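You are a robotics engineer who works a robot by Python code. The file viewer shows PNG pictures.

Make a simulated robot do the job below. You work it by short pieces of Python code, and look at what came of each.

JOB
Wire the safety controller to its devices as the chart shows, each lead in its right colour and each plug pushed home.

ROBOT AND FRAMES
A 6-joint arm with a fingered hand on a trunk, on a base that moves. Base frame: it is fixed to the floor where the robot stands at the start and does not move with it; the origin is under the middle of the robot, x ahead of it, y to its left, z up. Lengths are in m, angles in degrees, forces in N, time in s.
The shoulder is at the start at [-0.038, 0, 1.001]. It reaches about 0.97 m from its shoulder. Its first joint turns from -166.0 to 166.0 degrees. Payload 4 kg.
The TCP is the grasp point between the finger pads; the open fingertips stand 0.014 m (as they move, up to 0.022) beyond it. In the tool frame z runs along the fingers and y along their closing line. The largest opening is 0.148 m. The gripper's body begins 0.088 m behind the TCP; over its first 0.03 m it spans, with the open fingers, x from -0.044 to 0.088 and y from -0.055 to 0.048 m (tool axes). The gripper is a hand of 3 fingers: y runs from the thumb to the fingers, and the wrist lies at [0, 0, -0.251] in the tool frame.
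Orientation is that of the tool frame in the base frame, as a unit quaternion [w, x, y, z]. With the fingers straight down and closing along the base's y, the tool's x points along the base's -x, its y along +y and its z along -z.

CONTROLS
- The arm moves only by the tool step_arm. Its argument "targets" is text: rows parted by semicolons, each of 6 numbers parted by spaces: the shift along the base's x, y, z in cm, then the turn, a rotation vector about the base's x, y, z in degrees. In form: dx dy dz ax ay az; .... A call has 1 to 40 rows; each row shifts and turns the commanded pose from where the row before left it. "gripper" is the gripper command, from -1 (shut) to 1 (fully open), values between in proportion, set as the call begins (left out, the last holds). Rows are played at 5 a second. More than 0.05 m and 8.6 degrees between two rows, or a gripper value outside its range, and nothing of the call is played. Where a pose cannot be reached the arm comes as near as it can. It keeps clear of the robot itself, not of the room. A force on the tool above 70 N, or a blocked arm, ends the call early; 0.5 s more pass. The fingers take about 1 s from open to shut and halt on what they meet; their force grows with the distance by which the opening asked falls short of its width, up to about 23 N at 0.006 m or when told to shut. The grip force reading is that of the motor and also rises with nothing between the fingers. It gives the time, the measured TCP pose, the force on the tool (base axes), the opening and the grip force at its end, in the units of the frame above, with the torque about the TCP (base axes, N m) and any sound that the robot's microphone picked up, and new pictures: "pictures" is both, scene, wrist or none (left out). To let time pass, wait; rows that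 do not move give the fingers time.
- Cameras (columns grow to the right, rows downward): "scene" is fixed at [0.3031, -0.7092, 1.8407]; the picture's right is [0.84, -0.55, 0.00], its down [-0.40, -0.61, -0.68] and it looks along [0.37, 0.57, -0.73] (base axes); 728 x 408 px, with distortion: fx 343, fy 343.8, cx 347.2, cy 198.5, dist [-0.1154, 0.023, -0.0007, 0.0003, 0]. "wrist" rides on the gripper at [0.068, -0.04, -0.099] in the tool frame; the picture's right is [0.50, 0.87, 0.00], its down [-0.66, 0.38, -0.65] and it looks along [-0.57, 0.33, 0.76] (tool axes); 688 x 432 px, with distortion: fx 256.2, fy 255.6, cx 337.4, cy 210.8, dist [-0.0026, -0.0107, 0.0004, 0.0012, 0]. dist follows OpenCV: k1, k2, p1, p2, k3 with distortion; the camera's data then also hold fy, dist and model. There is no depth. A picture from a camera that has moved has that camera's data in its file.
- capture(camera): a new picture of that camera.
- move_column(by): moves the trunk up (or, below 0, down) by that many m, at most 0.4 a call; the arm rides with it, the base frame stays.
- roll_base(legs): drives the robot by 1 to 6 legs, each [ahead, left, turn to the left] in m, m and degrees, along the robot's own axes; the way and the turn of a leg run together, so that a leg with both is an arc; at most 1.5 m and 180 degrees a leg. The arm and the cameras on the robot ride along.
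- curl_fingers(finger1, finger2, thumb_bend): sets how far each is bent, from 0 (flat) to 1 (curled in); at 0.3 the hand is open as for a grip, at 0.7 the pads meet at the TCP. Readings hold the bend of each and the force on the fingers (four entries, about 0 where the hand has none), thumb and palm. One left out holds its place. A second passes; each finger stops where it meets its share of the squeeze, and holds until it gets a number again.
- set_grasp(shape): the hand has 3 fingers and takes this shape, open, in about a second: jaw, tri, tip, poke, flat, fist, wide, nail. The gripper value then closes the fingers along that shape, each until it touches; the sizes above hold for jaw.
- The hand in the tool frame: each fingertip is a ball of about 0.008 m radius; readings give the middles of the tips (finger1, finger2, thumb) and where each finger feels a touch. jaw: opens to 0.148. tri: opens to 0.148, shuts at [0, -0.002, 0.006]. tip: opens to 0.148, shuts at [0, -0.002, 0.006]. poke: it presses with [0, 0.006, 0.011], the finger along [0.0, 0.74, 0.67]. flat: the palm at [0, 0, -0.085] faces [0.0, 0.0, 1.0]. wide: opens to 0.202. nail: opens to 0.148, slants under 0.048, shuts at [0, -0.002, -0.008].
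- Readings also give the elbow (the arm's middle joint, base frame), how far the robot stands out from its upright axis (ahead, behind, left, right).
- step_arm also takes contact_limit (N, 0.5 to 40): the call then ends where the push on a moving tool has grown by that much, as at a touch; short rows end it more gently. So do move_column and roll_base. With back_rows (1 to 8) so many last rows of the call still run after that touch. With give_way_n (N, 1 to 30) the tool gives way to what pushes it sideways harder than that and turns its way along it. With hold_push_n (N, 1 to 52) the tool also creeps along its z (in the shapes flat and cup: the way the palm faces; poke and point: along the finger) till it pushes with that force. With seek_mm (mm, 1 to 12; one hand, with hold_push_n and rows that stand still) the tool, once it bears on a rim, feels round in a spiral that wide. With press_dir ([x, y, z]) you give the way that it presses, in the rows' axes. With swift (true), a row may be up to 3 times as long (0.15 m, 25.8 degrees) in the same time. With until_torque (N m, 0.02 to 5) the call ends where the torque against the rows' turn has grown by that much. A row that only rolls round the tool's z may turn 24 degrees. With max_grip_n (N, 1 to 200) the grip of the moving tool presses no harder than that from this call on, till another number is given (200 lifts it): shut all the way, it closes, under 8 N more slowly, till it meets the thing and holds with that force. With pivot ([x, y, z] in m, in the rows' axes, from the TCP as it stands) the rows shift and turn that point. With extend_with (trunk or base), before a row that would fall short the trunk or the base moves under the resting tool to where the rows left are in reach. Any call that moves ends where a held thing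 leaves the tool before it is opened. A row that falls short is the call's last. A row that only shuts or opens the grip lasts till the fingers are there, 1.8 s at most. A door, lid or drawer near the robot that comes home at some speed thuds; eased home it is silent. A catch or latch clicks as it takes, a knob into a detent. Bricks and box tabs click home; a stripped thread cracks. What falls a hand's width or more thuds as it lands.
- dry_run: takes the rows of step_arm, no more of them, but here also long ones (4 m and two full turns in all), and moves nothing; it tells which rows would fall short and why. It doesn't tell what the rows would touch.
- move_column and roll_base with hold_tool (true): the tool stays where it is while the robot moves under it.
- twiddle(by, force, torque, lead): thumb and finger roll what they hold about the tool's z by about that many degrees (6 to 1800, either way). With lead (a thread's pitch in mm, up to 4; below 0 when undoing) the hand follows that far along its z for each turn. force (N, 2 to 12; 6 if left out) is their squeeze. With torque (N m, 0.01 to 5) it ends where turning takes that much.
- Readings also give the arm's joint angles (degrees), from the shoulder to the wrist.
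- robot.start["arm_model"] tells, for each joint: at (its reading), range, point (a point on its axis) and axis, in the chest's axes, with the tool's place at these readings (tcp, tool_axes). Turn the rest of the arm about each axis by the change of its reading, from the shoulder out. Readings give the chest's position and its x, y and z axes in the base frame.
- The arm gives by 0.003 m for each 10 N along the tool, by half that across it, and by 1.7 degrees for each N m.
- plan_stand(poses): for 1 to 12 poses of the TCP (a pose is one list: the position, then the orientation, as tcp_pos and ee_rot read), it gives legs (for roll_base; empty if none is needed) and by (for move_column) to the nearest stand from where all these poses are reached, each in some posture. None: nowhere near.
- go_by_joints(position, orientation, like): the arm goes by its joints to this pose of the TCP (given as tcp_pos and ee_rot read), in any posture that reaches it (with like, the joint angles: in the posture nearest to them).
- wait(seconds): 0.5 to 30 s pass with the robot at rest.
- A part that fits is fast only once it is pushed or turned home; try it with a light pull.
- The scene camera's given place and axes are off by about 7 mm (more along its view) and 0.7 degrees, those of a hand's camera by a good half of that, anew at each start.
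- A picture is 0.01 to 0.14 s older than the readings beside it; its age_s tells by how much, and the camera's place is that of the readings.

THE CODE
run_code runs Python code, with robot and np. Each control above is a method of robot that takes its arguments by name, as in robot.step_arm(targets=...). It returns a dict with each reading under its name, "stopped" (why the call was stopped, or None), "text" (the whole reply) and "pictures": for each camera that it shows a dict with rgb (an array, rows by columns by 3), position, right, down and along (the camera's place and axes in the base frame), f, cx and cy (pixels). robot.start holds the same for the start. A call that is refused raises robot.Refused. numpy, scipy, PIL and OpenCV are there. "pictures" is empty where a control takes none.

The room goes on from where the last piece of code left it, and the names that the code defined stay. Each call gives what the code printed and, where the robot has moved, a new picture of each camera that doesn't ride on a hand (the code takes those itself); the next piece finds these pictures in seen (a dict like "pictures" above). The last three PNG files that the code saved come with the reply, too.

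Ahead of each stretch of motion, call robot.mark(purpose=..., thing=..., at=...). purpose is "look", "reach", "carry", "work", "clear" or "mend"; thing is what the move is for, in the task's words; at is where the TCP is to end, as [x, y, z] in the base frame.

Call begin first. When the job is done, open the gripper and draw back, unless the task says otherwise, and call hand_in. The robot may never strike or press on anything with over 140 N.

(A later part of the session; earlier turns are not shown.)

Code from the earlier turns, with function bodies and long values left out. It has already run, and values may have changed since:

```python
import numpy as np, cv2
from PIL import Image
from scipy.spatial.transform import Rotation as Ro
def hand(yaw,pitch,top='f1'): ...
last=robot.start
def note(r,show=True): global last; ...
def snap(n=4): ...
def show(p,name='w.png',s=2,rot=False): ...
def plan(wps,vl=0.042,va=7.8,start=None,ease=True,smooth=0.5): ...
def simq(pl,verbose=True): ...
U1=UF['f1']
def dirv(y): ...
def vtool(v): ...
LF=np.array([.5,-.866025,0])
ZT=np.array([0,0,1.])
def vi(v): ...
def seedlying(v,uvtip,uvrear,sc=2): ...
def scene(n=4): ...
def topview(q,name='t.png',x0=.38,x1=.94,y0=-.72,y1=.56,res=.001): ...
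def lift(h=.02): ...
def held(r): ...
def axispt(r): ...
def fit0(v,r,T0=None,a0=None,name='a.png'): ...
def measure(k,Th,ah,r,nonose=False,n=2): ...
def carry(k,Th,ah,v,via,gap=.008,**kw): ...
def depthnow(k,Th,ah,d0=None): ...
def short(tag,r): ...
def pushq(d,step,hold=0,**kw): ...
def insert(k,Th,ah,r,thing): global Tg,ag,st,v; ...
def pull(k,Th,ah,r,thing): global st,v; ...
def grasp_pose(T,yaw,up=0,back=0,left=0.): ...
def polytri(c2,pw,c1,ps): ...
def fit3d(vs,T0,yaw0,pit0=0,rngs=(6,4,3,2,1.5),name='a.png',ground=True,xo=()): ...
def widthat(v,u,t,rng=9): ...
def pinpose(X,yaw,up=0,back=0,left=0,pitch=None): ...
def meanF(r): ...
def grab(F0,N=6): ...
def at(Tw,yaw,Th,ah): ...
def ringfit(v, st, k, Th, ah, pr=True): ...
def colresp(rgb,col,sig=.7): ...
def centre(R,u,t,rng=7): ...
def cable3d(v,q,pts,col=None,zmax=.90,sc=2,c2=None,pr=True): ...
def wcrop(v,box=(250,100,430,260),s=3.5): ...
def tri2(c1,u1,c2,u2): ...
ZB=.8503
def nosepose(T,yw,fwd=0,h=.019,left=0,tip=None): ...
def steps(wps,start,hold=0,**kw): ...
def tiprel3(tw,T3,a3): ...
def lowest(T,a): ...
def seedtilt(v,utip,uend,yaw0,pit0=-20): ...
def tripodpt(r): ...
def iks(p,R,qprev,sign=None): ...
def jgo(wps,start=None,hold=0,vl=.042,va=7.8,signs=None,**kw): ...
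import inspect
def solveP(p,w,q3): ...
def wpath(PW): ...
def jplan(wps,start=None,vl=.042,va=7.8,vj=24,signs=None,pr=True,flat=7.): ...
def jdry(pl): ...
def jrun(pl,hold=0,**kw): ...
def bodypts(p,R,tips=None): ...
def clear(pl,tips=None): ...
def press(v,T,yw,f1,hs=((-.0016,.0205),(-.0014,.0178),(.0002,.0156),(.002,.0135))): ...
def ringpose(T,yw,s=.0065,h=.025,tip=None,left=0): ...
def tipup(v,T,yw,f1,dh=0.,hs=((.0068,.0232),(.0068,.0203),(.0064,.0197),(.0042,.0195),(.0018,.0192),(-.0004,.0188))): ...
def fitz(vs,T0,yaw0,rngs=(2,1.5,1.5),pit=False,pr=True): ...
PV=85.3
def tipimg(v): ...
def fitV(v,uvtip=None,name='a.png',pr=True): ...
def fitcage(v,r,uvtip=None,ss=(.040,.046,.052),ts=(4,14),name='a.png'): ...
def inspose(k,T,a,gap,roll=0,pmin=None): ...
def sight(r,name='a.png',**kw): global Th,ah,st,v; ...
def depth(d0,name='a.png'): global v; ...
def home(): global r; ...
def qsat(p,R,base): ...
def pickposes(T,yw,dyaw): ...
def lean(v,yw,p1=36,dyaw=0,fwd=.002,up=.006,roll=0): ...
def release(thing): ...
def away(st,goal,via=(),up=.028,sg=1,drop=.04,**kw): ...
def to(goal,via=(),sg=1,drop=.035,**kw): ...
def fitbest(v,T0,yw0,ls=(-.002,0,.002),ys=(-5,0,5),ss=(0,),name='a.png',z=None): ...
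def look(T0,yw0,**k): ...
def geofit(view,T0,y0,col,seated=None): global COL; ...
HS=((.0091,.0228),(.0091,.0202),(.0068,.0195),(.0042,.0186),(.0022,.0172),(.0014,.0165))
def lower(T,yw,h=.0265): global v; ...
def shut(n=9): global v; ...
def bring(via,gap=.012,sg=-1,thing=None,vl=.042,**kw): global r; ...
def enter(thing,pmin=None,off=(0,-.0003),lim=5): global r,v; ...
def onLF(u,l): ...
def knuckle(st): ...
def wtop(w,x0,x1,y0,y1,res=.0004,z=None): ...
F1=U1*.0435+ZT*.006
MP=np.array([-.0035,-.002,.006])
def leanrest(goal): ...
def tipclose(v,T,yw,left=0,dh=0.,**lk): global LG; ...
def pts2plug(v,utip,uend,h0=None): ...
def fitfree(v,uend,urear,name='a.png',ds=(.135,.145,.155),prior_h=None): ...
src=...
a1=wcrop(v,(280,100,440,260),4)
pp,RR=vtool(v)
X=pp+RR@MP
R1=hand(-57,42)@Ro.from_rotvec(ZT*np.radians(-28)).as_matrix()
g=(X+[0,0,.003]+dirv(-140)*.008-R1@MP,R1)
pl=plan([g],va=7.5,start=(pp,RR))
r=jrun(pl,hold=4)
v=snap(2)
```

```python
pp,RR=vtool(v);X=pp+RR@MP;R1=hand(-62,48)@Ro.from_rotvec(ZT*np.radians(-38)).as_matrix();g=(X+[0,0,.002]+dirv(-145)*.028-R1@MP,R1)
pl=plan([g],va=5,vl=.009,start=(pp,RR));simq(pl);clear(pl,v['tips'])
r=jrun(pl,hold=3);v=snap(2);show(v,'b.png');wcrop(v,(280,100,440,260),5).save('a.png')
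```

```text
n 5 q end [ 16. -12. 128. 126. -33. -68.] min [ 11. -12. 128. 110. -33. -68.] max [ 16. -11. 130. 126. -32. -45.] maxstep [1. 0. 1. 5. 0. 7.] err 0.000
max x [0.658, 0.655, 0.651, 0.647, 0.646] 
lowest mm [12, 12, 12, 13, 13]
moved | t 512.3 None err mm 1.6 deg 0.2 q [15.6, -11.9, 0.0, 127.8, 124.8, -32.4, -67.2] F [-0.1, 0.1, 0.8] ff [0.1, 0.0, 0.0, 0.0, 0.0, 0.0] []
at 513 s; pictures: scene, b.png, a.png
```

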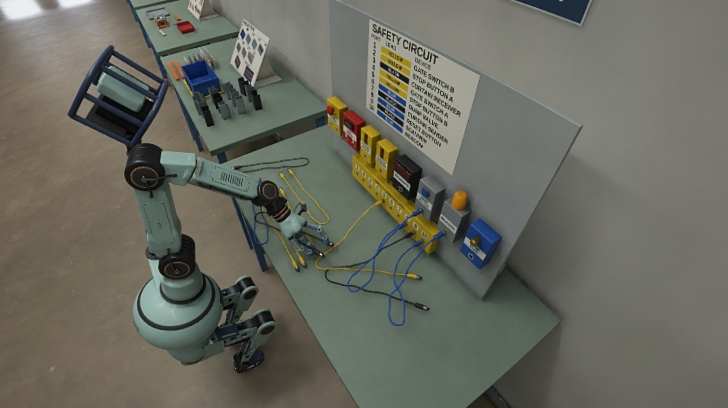

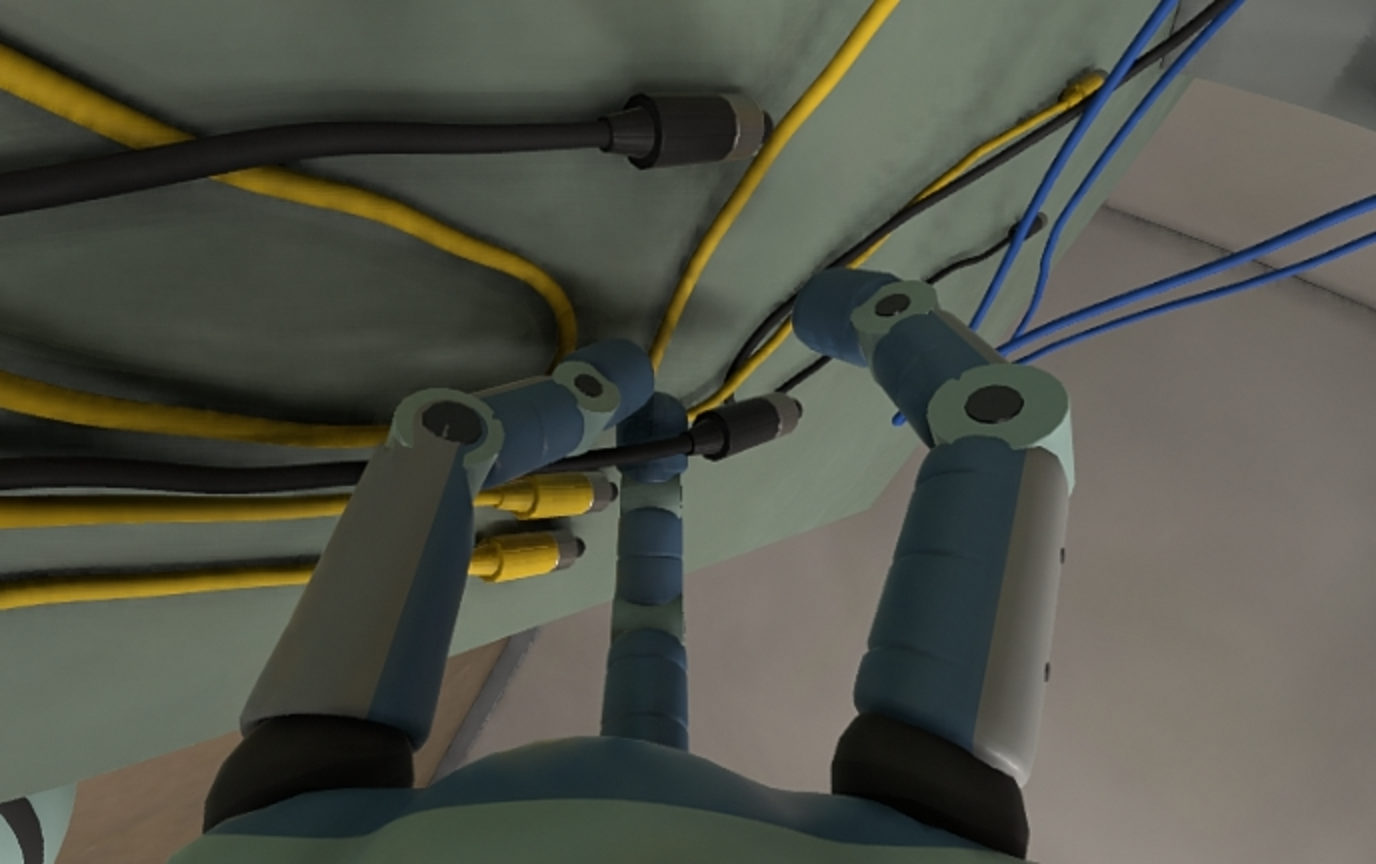

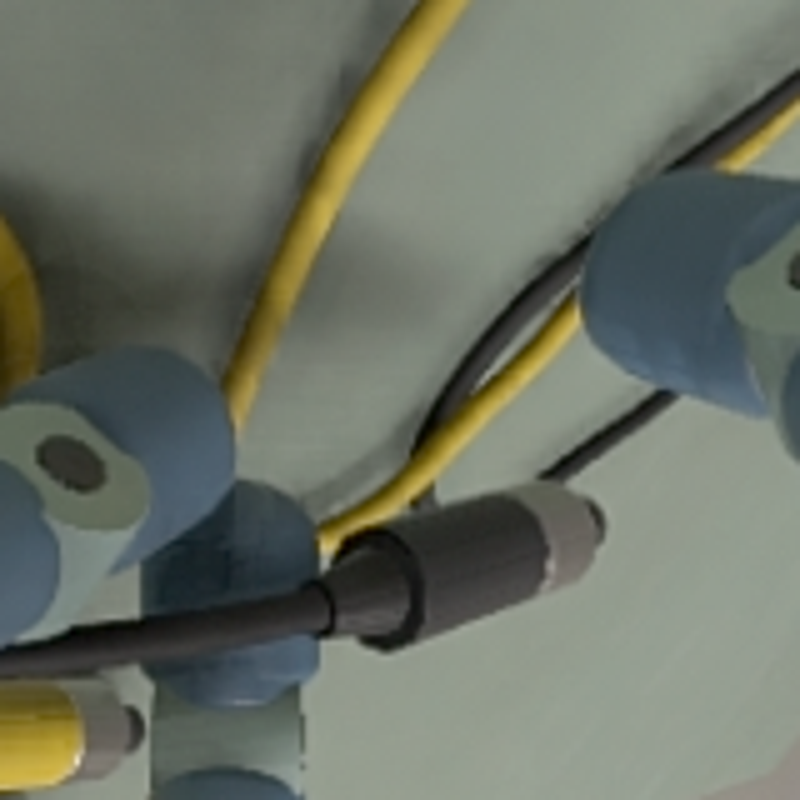

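```python
import inspect, time
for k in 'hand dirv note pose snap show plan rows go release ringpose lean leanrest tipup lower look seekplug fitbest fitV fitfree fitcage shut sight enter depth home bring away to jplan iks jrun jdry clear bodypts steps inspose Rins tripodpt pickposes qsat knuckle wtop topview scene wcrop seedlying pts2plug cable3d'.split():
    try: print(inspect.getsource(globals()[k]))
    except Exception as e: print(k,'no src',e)
```

```text
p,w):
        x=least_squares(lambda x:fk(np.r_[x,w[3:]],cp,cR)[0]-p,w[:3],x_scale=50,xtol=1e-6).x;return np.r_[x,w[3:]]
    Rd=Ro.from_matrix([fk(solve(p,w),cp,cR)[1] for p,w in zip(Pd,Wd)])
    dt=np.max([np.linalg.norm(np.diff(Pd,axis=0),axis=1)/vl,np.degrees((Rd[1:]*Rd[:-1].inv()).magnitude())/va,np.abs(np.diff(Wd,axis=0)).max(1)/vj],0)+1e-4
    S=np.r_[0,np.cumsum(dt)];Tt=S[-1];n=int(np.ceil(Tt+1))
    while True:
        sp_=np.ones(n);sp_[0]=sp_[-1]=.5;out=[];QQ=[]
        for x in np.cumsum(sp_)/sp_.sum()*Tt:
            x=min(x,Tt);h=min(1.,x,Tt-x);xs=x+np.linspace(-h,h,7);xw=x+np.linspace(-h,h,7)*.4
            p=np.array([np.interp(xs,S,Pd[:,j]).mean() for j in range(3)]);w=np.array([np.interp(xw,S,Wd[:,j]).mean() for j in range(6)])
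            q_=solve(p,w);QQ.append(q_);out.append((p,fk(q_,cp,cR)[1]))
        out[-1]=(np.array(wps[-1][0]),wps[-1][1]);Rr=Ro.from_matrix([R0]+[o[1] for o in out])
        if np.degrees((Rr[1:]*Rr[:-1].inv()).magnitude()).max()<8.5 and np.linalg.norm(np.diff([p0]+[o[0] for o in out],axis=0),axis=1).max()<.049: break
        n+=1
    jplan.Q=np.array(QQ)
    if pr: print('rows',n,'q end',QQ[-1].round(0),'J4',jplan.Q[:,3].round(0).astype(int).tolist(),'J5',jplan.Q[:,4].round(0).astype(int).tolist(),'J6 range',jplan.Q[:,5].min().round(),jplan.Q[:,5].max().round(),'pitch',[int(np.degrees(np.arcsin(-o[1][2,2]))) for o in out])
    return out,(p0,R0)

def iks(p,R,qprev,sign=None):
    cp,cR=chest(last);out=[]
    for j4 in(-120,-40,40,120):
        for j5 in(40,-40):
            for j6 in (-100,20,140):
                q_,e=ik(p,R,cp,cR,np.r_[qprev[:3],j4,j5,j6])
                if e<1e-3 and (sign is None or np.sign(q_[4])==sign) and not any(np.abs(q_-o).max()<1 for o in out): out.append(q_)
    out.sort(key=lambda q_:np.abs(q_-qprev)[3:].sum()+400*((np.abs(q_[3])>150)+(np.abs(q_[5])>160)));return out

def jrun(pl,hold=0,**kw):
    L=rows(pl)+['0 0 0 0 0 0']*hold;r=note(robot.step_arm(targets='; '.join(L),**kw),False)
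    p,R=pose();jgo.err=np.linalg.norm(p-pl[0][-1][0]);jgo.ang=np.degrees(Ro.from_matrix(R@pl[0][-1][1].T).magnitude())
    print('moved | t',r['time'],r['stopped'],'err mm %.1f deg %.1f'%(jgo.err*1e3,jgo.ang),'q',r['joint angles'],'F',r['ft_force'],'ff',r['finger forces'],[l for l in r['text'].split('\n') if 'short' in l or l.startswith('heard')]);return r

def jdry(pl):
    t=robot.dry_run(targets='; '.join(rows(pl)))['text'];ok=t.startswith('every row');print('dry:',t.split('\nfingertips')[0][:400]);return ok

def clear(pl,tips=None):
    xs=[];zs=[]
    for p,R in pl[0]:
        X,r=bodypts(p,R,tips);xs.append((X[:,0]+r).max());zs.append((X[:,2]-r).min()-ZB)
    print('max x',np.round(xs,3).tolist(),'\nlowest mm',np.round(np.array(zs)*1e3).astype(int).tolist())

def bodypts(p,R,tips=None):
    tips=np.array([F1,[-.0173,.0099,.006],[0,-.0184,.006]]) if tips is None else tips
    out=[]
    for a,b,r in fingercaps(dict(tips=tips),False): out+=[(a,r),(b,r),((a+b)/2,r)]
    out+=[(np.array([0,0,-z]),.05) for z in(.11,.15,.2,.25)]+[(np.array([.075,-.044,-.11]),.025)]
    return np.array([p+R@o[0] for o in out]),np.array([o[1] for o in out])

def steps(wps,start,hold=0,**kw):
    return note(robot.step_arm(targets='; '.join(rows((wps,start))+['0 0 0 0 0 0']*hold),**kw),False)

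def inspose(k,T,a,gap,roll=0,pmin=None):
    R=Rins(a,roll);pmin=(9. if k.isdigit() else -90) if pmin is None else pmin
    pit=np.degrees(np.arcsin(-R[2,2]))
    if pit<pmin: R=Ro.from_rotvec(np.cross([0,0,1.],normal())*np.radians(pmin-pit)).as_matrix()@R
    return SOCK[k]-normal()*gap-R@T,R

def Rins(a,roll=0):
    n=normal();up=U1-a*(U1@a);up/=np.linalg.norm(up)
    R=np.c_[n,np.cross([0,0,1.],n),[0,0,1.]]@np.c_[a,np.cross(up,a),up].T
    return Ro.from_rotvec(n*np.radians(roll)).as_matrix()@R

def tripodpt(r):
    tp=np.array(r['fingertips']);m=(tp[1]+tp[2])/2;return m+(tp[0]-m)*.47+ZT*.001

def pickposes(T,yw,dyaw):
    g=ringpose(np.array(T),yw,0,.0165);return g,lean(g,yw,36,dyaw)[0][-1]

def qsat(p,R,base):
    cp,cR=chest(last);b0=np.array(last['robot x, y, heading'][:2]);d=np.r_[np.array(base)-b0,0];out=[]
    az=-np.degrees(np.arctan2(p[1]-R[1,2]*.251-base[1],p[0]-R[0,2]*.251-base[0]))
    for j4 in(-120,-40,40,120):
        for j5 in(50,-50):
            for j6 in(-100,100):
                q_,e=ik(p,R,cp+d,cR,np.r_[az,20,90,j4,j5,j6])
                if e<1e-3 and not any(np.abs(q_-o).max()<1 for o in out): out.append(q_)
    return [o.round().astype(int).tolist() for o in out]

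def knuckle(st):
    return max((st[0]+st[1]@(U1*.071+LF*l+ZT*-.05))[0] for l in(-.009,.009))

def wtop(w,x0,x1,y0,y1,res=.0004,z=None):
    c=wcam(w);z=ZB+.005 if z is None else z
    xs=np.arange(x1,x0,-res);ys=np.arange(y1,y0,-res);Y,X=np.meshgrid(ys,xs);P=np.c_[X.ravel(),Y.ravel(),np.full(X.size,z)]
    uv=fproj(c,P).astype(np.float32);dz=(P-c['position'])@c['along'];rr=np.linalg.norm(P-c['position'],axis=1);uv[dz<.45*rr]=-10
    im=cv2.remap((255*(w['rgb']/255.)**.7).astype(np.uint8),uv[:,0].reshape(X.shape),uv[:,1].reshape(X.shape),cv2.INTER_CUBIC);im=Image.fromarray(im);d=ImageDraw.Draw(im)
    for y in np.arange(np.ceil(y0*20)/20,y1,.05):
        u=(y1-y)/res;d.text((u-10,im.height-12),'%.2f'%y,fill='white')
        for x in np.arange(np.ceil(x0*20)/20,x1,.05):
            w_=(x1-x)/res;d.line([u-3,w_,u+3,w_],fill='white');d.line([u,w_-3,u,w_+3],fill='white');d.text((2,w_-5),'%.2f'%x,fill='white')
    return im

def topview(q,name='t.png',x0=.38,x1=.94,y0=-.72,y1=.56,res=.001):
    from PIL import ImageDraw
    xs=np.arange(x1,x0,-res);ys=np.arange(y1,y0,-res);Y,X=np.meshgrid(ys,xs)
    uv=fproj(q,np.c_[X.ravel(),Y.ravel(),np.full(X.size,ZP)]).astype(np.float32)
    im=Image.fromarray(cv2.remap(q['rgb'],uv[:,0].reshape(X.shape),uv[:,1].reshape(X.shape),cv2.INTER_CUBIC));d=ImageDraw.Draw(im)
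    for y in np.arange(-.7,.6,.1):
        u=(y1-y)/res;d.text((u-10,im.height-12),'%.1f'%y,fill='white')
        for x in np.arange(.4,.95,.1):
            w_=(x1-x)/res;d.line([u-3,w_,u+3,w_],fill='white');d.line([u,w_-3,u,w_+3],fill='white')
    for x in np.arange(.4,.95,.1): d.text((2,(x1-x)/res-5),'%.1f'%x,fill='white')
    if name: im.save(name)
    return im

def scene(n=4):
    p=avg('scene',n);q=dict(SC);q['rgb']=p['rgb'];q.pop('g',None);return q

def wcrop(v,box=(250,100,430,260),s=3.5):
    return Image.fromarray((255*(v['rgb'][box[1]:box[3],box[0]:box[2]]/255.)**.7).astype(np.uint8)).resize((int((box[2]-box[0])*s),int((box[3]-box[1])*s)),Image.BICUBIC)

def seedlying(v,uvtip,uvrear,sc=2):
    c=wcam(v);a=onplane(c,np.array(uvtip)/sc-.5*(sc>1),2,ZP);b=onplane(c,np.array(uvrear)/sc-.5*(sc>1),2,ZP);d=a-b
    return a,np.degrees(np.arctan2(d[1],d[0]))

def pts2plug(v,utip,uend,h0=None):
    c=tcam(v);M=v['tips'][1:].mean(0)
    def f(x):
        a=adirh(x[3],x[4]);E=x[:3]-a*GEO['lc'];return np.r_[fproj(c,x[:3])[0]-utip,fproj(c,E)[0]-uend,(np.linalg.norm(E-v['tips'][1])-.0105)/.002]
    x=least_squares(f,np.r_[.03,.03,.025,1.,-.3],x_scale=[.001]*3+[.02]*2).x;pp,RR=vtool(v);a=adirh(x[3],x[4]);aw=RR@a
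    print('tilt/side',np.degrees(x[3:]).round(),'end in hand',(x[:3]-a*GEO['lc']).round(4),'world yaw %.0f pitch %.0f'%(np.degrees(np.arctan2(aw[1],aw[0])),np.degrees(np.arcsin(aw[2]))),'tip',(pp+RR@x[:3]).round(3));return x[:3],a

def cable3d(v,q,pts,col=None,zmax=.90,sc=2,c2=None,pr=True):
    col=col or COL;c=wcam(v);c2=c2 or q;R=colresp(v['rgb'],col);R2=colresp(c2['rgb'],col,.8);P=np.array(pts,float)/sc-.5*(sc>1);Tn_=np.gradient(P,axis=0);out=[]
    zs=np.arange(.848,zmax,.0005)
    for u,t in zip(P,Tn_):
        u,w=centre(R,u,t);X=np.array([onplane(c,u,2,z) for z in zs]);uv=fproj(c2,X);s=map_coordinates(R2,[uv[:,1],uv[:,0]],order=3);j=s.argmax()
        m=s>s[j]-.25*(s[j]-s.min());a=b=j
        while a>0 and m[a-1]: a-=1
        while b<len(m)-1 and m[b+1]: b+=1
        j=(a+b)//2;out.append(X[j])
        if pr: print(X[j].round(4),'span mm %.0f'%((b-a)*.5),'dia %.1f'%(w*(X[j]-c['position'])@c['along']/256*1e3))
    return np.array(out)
at 513 s; pictures: none, as the robot has not moved
```

```python
v=snap(); show(v,'w.png',2)
q=scene(); topview(q,'t.png')
print({k:last[k] for k in last if k not in('pictures','text')})
print(HS,F1,PV,U1,ZT,LF,MP)
```

```text
{'stopped': None, 'time': 512.3, 'tcp_pos': [0.5838, -0.0774, 0.8816], 'ee_rot': [0.325, 0.932, 0.05, 0.153], 'ft_force': [-0.1, 0.1, 0.8], 'mean force': [-0.07, -0.17, 0.25], 'torque': [0.02, -0.03, 0.01], 'opening': 0.038, 'grip_force': 0.0, 'shape': 'fingers', 'bend': [0.48, 0.7, 0.7], 'finger forces': [0.1, 0.0, 0.0, 0.0, 0.0, 0.0], 'fingertips': [[0.0422, 0.0242, 0.0061], [-0.0071, 0.0037, 0.0059], [0.0001, -0.008, 0.0054]], 'joint angles': [15.6, -11.9, 0.0, 127.8, 124.8, -32.4, -67.2], 'elbow': [0.2254, 0.1546, 1.259], "joints allow a turn about the tool's z of": [240.0, -100.0], 'trunk travel left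 (down, up)': [-0.04, 0.277], 'robot x, y, heading': [0.1955, 0.1488, -0.0], 'stands out': [0.451, 0.313, 0.357, 0.26], 'chest position': [0.1448, 0.1482, 0.8913], 'chest axes': [[0.971, 0.0001, -0.2392], [-0.0001, 1.0, 0.0], [0.2392, 0.0, 0.971]]}
((0.0091, 0.0228), (0.0091, 0.0202), (0.0068, 0.0195), (0.0042, 0.0186), (0.0022, 0.0172), (0.0014, 0.0165)) [0.03767209 0.02175    0.006     ] 85.3 [0.866025 0.5      0.      ] [0. 0. 1.] [ 0.5      -0.866025  0.      ] [-0.0035 -0.002   0.006 ]
at 513 s; pictures: w.png, t.png
```

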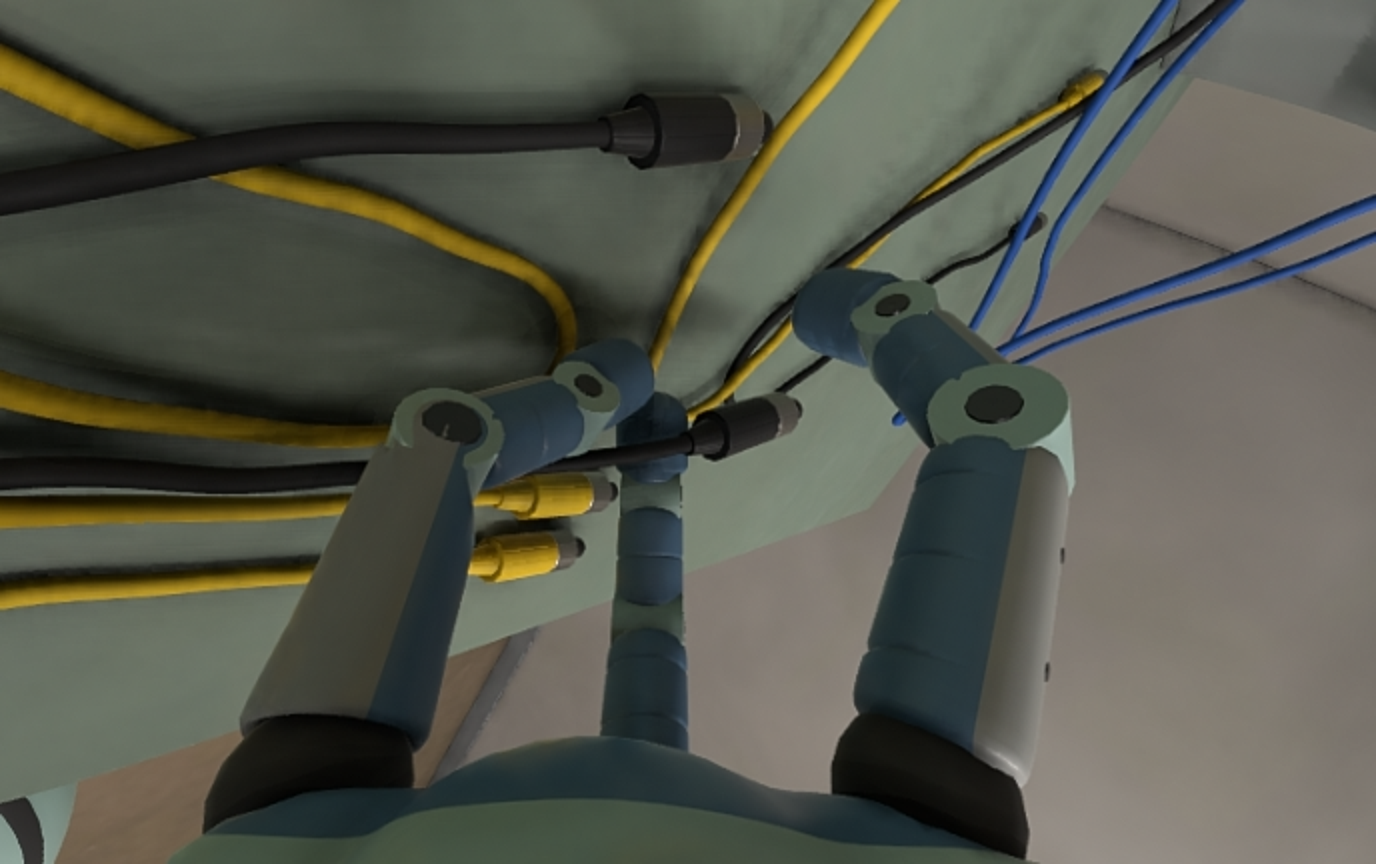

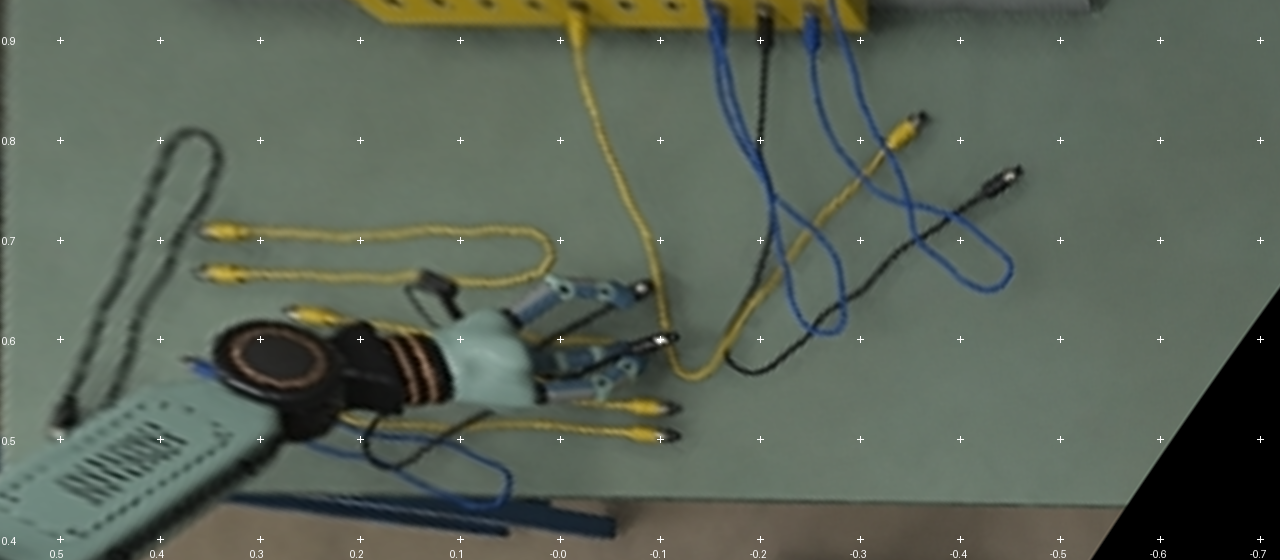

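```python
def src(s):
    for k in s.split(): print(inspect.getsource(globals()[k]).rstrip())
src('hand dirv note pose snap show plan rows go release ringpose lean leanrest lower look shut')
```

```text
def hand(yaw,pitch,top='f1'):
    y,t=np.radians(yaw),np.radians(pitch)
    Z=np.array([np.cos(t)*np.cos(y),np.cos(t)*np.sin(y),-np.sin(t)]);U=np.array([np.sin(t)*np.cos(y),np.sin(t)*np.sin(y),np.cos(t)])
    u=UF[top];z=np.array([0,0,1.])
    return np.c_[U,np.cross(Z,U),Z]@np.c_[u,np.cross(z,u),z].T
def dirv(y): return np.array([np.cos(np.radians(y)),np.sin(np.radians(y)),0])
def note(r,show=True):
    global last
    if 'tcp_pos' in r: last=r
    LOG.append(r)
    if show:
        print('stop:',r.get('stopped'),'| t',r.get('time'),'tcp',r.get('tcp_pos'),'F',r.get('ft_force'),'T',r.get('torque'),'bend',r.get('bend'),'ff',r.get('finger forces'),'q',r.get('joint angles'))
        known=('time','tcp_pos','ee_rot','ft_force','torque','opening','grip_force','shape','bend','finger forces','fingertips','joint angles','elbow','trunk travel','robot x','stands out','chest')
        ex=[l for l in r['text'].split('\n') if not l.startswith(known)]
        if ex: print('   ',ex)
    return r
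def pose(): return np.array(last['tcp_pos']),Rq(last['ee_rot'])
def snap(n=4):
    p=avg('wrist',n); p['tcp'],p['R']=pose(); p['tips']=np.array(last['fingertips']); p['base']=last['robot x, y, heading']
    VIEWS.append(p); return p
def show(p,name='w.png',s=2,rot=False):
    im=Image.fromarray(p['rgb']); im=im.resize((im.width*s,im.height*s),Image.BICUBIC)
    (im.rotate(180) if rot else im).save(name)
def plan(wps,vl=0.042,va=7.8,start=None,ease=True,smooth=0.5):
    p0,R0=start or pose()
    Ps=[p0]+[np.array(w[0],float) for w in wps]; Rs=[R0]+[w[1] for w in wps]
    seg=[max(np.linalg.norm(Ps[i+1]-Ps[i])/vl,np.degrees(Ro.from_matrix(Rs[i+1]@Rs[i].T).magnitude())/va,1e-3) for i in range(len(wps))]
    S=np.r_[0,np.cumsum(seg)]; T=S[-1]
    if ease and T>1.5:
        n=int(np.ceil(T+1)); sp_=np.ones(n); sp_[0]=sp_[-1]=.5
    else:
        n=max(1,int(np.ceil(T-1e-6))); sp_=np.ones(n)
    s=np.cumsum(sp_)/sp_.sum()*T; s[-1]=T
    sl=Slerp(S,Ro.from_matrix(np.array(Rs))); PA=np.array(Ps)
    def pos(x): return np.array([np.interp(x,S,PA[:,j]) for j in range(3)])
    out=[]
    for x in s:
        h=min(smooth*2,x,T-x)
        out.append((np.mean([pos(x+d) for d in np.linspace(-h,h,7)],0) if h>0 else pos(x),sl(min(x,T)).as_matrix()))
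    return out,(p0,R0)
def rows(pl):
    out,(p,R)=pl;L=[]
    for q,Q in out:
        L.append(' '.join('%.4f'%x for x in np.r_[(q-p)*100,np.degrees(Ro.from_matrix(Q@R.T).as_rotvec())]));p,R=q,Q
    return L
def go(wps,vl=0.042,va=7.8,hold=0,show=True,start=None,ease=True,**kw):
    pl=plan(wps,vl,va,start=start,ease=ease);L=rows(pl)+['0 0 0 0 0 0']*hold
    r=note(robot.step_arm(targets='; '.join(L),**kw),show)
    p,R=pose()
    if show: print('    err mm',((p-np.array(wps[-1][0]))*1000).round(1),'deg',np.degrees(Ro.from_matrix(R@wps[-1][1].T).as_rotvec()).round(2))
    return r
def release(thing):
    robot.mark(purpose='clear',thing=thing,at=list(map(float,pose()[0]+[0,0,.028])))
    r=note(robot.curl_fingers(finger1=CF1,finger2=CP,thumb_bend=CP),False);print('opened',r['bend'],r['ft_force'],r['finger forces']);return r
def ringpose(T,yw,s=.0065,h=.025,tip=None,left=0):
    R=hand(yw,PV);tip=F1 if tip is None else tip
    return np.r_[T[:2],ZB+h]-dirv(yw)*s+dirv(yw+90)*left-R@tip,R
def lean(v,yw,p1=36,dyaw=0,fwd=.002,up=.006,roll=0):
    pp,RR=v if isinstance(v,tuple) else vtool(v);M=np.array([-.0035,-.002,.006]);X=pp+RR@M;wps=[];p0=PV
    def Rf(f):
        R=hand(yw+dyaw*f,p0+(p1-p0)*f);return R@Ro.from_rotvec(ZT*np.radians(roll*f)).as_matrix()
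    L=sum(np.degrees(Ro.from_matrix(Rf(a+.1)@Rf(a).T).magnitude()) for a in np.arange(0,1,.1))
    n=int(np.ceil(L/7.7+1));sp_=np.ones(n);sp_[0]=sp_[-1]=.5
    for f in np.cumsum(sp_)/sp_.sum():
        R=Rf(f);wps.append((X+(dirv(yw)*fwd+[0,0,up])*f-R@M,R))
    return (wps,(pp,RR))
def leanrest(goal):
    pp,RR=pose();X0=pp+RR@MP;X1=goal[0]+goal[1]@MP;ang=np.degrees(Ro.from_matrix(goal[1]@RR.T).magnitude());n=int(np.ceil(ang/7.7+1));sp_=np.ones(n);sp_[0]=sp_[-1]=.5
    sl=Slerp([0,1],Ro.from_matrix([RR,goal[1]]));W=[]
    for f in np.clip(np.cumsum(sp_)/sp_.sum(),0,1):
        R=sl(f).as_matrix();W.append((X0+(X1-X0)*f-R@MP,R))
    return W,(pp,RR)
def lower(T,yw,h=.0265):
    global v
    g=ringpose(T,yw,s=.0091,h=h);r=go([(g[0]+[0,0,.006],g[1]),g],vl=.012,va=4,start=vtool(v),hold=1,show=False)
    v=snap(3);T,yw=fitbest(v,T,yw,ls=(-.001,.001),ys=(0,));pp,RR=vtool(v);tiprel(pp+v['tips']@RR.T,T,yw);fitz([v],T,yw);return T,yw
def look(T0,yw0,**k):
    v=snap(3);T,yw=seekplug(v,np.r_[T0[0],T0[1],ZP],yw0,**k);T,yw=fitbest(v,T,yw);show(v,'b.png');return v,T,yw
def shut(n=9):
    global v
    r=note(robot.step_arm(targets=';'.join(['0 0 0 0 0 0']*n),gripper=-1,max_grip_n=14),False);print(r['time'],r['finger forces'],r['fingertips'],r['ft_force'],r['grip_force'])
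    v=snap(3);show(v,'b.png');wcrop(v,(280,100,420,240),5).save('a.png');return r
at 513 s; pictures: none, as the robot has not moved
```

```python
a=wtop(v,.46,.76,-.22,.16,res=.0004);a.save('a.png')
Tq,aq=pts2plug(v,np.array([803,405])/2,np.array([692,442])/2)
pp,RR=vtool(v);print(pp+v['tips']@RR.T)
im=Image.fromarray(q['rgb']);im.resize((1456,816),Image.BICUBIC).save('s.png')
```

```text
tilt/side [ 42. -36.] end in hand [-0.006   0.0159  0.0004] world yaw -69 pitch 4 tip [ 0.598 -0.139  0.894]
[[ 0.6270965  -0.09150486  0.90324858]
 [ 0.580419   -0.08488488  0.87818597]
 [ 0.58716259 -0.07404944  0.87307727]]
at 513 s; pictures: a.png, s.png
```

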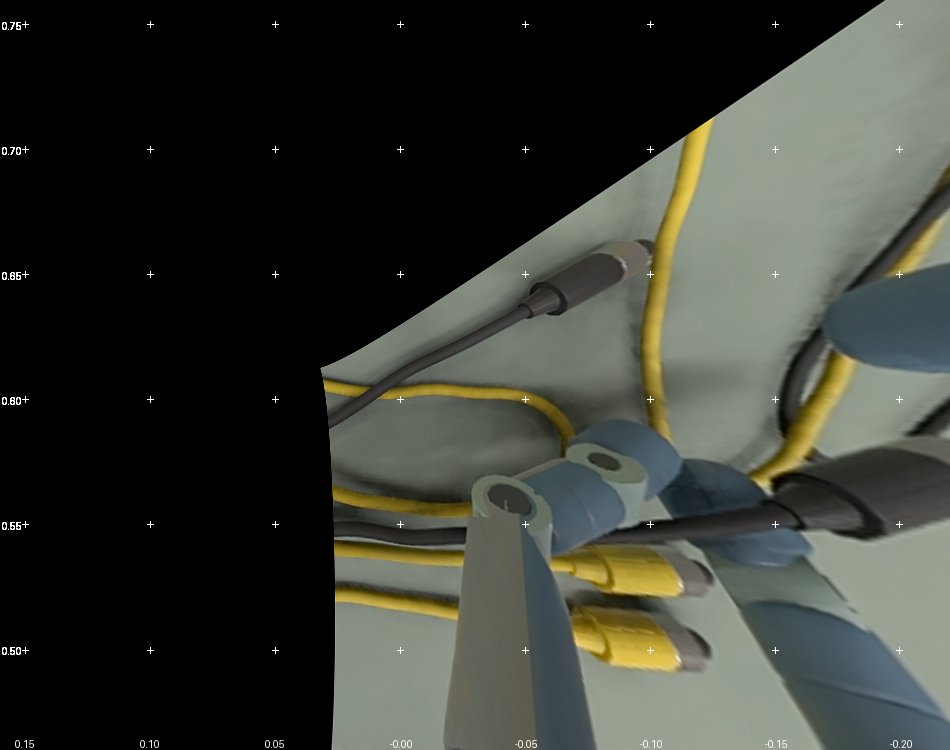

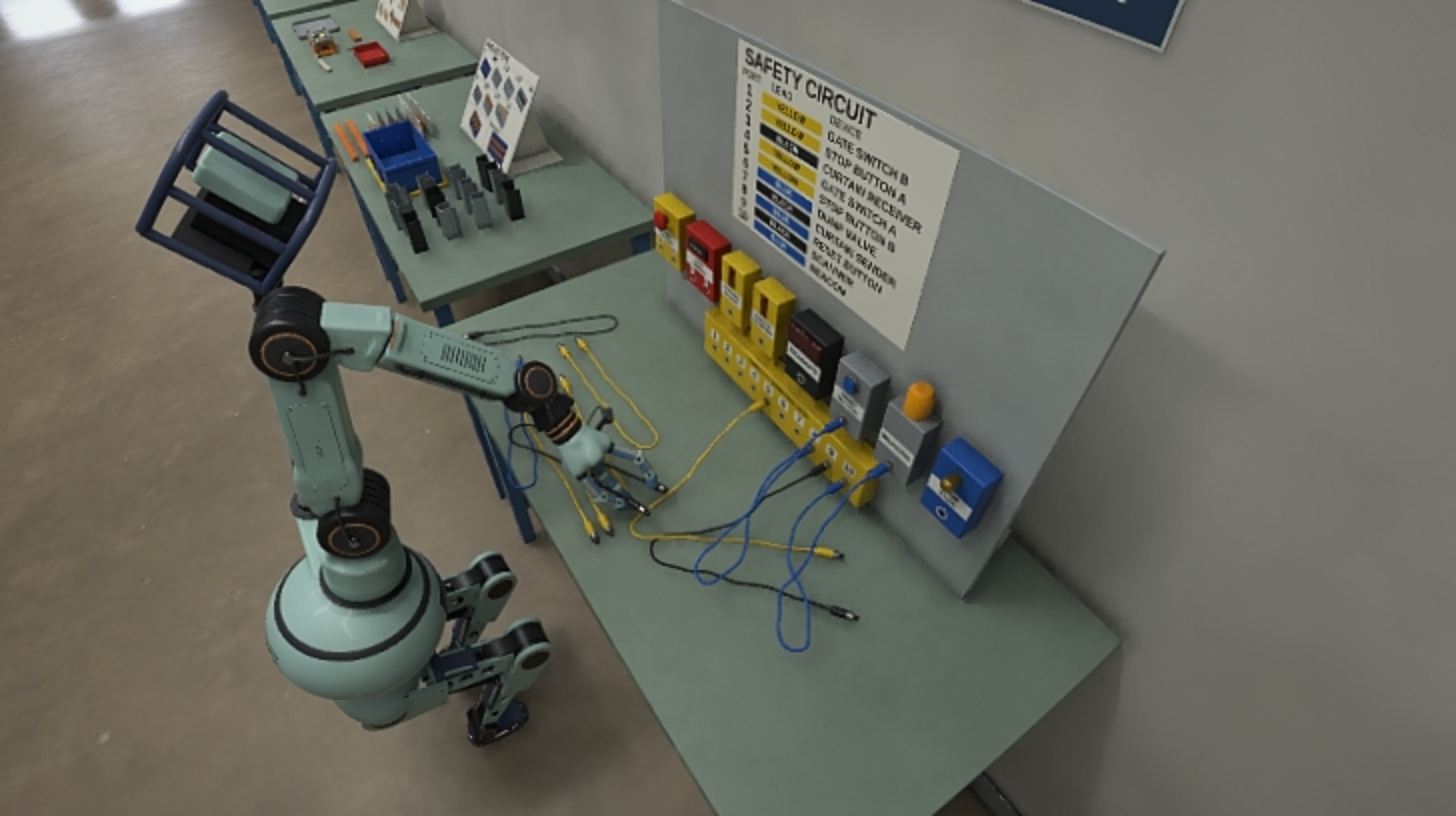

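```python
COL='black'
T,yw=seedlying(v,(772,124),(610,132));print(T,yw)
T,yw=fitbest(v,T,yw)
for base in((.195,.149),(.21,.30),(.22,.40),(.22,.48)):
    g=ringpose(np.array(T),yw,0,.0165)
    print(base,'vert',qsat(*g,base))
    for p1,dy in((36,0),(36,10),(30,0)):
        print('    ',p1,dy,qsat(*lean(g,yw,p1,dy)[0][-1],base))
print([ (j['range']) for j in robot.start['arm_model']['joints']] if 'joints' in robot.start['arm_model'] else robot.start['arm_model'])
```

```text
[ 0.66241637 -0.09599728  0.8582    ] -61.28668751431588
plug tip [ 0.6594 -0.0934] yaw -62.4 82 59 sc [53, 48, 40, 33, 29, 27]
(0.195, 0.149) vert [[26, 7, 94, 3, 63, 96]]
     36 0 [[3, -4, 126, 100, -44, 2]]
     36 10 [[7, -7, 131, 89, -34, 3]]
     30 0 [[1, -2, 129, -90, 49, -167], [1, -2, 129, 90, -49, 13]]
(0.21, 0.3) vert [[42, 18, 80, 8, 68, 79]]
     36 0 [[29, 1, 122, 87, -23, 0]]
     36 10 [[34, -1, 125, -121, 13, -160], [34, -1, 125, 59, -13, 20]]
     30 0 [[27, 2, 125, -110, 29, -161], [27, 2, 125, 70, -29, 19]]
(0.22, 0.4) vert [[50, 30, 62, 10, 75, 71]]
     36 0 [[42, 8, 113, 80, -12, 0]]
     36 10 [[47, 8, 115, -6, -6, 78]]
     30 0 [[41, 8, 117, -128, 19, -150], [41, 8, 117, 52, -19, 30]]
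(0.22, 0.48) vert [[55, 47, 33, 11, 88, 69]]
     36 0 [[49, 16, 102, -86, 5, 163], [49, 16, 102, 94, -5, -18]]
     36 10 [[54, 16, 104, -68, -7, 137], [54, 16, 104, 111, 7, -43]]
     30 0 [[48, 16, 107, -142, 12, -141], [48, 16, 107, 38, -12, 39]]
{'at': [46.6, -8.38, 0.0, 81.36, 8.31, 99.09, -134.71], 'range': [[-164.0, 164.0], [-84.0, 118.0], [0.0, 0.0], [2.0, 147.0], [-164.0, 164.0], [-115.0, 115.0], [-172.0, 172.0]], 'point': [[0.03, 0.0, -0.1675], [0.03, 0.0, 0.0], [0.0188, 0.0119, 0.1111], [0.0183, 0.0123, 0.3759], [0.0834, -0.0564, 0.4447], [0.2378, -0.2197, 0.5135], [0.2515, -0.2197, 0.4448]], 'axis': [[0.0, 0.0, -1.0], [0.7265, 0.6871, 0.0], [0.0, 0.0, 0.0], [0.7265, 0.6871, 0.0], [0.657, -0.6947, 0.2928], [0.6899, 0.7106, 0.1381], [0.1964, -0.0001, -0.9805]], 'slides': [False, False, False, False, False, False, False], 'tcp': [0.287, -0.2197, 0.2677], 'tool_axes': [[-0.9805, 0.0, -0.1964], [0.0, 1.0, -0.0001], [0.1964, -0.0001, -0.9805]]}
at 513 s; pictures: a.png
```

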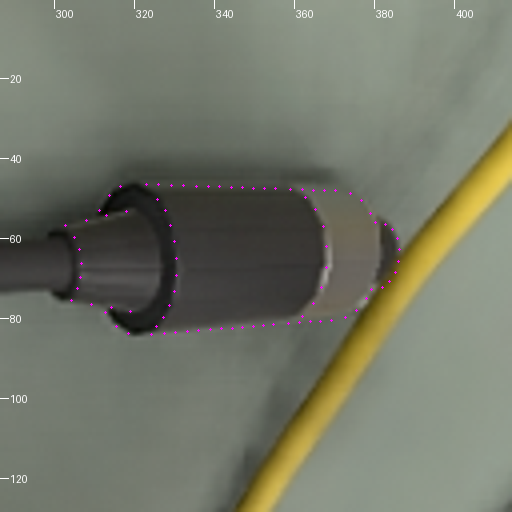

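```python
R=hand(-62,66);X=np.array([.594,-.074,ZB+.0205]);goal=(X-R@MP,R)
pl=leanrest(goal);simq(pl);clear(pl,v['tips'])
if jdry(pl):
    robot.mark(purpose='mend',thing='black lead',at=list(map(float,goal[0])))
    r=jrun(pl,hold=0)
    v=snap(2);show(v,'a.png',1)
    r=note(robot.curl_fingers(finger1=.51,finger2=.58,thumb_bend=.62))
    v=snap(3);show(v,'b.png');pp,RR=vtool(v);print(pp+v['tips']@RR.T)
```

```text
n 7 q end [ 23.  -6. 115. 164. -42. -69.] min [ 16. -11. 115. 129. -42. -71.] max [ 23.  -6. 127. 164. -33. -68.] maxstep [2. 1. 3. 7. 2. 1.] err 0.010
max x [0.65, 0.66, 0.668, 0.674, 0.679, 0.683, 0.684] 
lowest mm [11, 11, 11, 11, 11, 10, 10]
dry: every row is in reach
moved | t 513.6 stopped in row 4: the held thing left the tool; the commanded pose is now the measured one err mm 8.6 deg 32.6 q [16.8, -10.7, 0.0, 124.3, 135.1, -34.4, -69.0] F [0.5, 0.1, -0.5] ff [0.0, 0.1, 0.0, 0.0, 0.0, 0.1] []
stop: None | t 514.8 tcp [0.5871, -0.0765, 0.8821] F [-0.7, -0.2, 0.0] T [-0.03, 0.0, -0.02] bend [0.51, 0.61, 0.62] ff [0.0, 0.1, 0.0, 0.0, 0.0, 0.0] q [16.8, -10.7, 0.0, 124.3, 135.1, -34.4, -69.0]
    ['mean force: [0.01, 0.0, -0.41]']
[[ 0.62191405 -0.09618063  0.89948133]
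 [ 0.56468847 -0.08917804  0.87654435]
 [ 0.59052159 -0.06001432  0.8638317 ]]
at 515 s; pictures: scene, a.png, b.png
```

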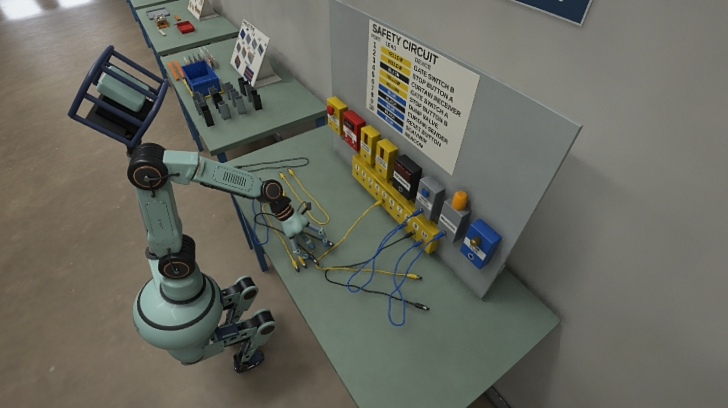

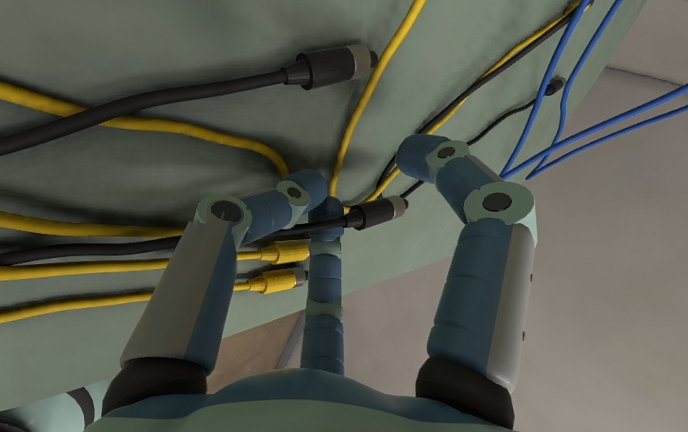

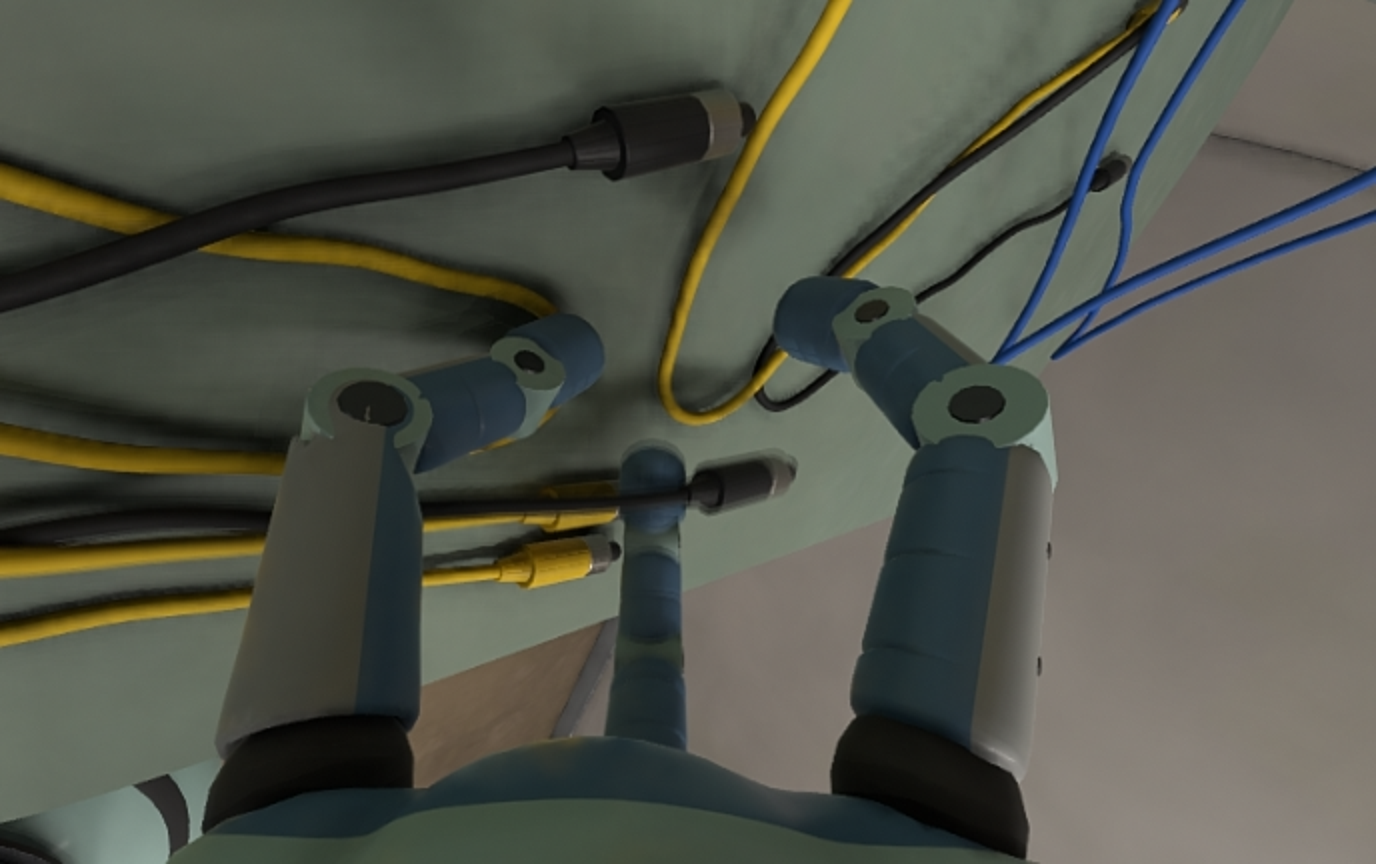

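```python
r=note(robot.wait(seconds=.5),False) if False else None
tips=np.array(last['fingertips']);print(tips,last['bend'])
R=hand(-62,66);X=np.array([.594,-.074,ZB+.0195]);goal=(X-R@MP,R)
pl=leanrest(goal)
for p,Rr in pl[0]: print(((p+tips@Rr.T)-[0,0,ZB]).round(4).tolist())
simq(pl);clear(pl,tips)
```

```text
[[ 0.0385  0.0223  0.0065]
 [-0.0226  0.0116  0.005 ]
 [-0.0005 -0.0229  0.0059]] [0.51, 0.61, 0.62]
[[0.6223, -0.0989, 0.0496], [0.5657, -0.0887, 0.0261], [0.593, -0.0602, 0.0148]]
[[0.6212, -0.1028, 0.0478], [0.5665, -0.086, 0.0238], [0.5964, -0.0594, 0.0151]]
[[0.6198, -0.1063, 0.0457], [0.5675, -0.0833, 0.0215], [0.5998, -0.0588, 0.0155]]
[[0.618, -0.1094, 0.0432], [0.5686, -0.0803, 0.0194], [0.6031, -0.0585, 0.0158]]
[[0.616, -0.1121, 0.0403], [0.57, -0.0773, 0.0174], [0.6064, -0.0584, 0.0162]]
[[0.6149, -0.1133, 0.0388], [0.5708, -0.0758, 0.0165], [0.6079, -0.0584, 0.0164]]
n 6 q end [ 23.  -6. 115. 164. -41. -69.] min [ 17. -10. 115. 139. -41. -70.] max [ 23.  -6. 123. 164. -35. -69.] maxstep [2. 1. 2. 6. 1. 1.] err 0.010
max x [0.663, 0.67, 0.676, 0.68, 0.683, 0.684] 
lowest mm [4, 4, 5, 5, 5, 6]
at 515 s; pictures: none, as the robot has not moved
```

```python
r=jrun(pl,hold=0)
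if r['stopped'] and jgo.ang>8: r=jrun(leanrest(goal))
v=snap(3);show(v,'b.png');pp,RR=vtool(v);print(pp+v['tips']@RR.T,last['bend'])
```

```text
moved | t 518.3 None err mm 2.9 deg 0.5 q [23.1, -6.5, 0.0, 115.0, 164.2, -40.9, -69.5] F [-0.7, 0.1, -0.1] ff [0.0, 0.0, 0.0, 0.1, 0.1, 0.0] []
[[ 0.61441704 -0.11284893  0.88862216]
 [ 0.56337566 -0.07713401  0.86370001]
 [ 0.60720093 -0.05813311  0.86585177]] [0.51, 0.57, 0.62]
at 518 s; pictures: scene, b.png
```

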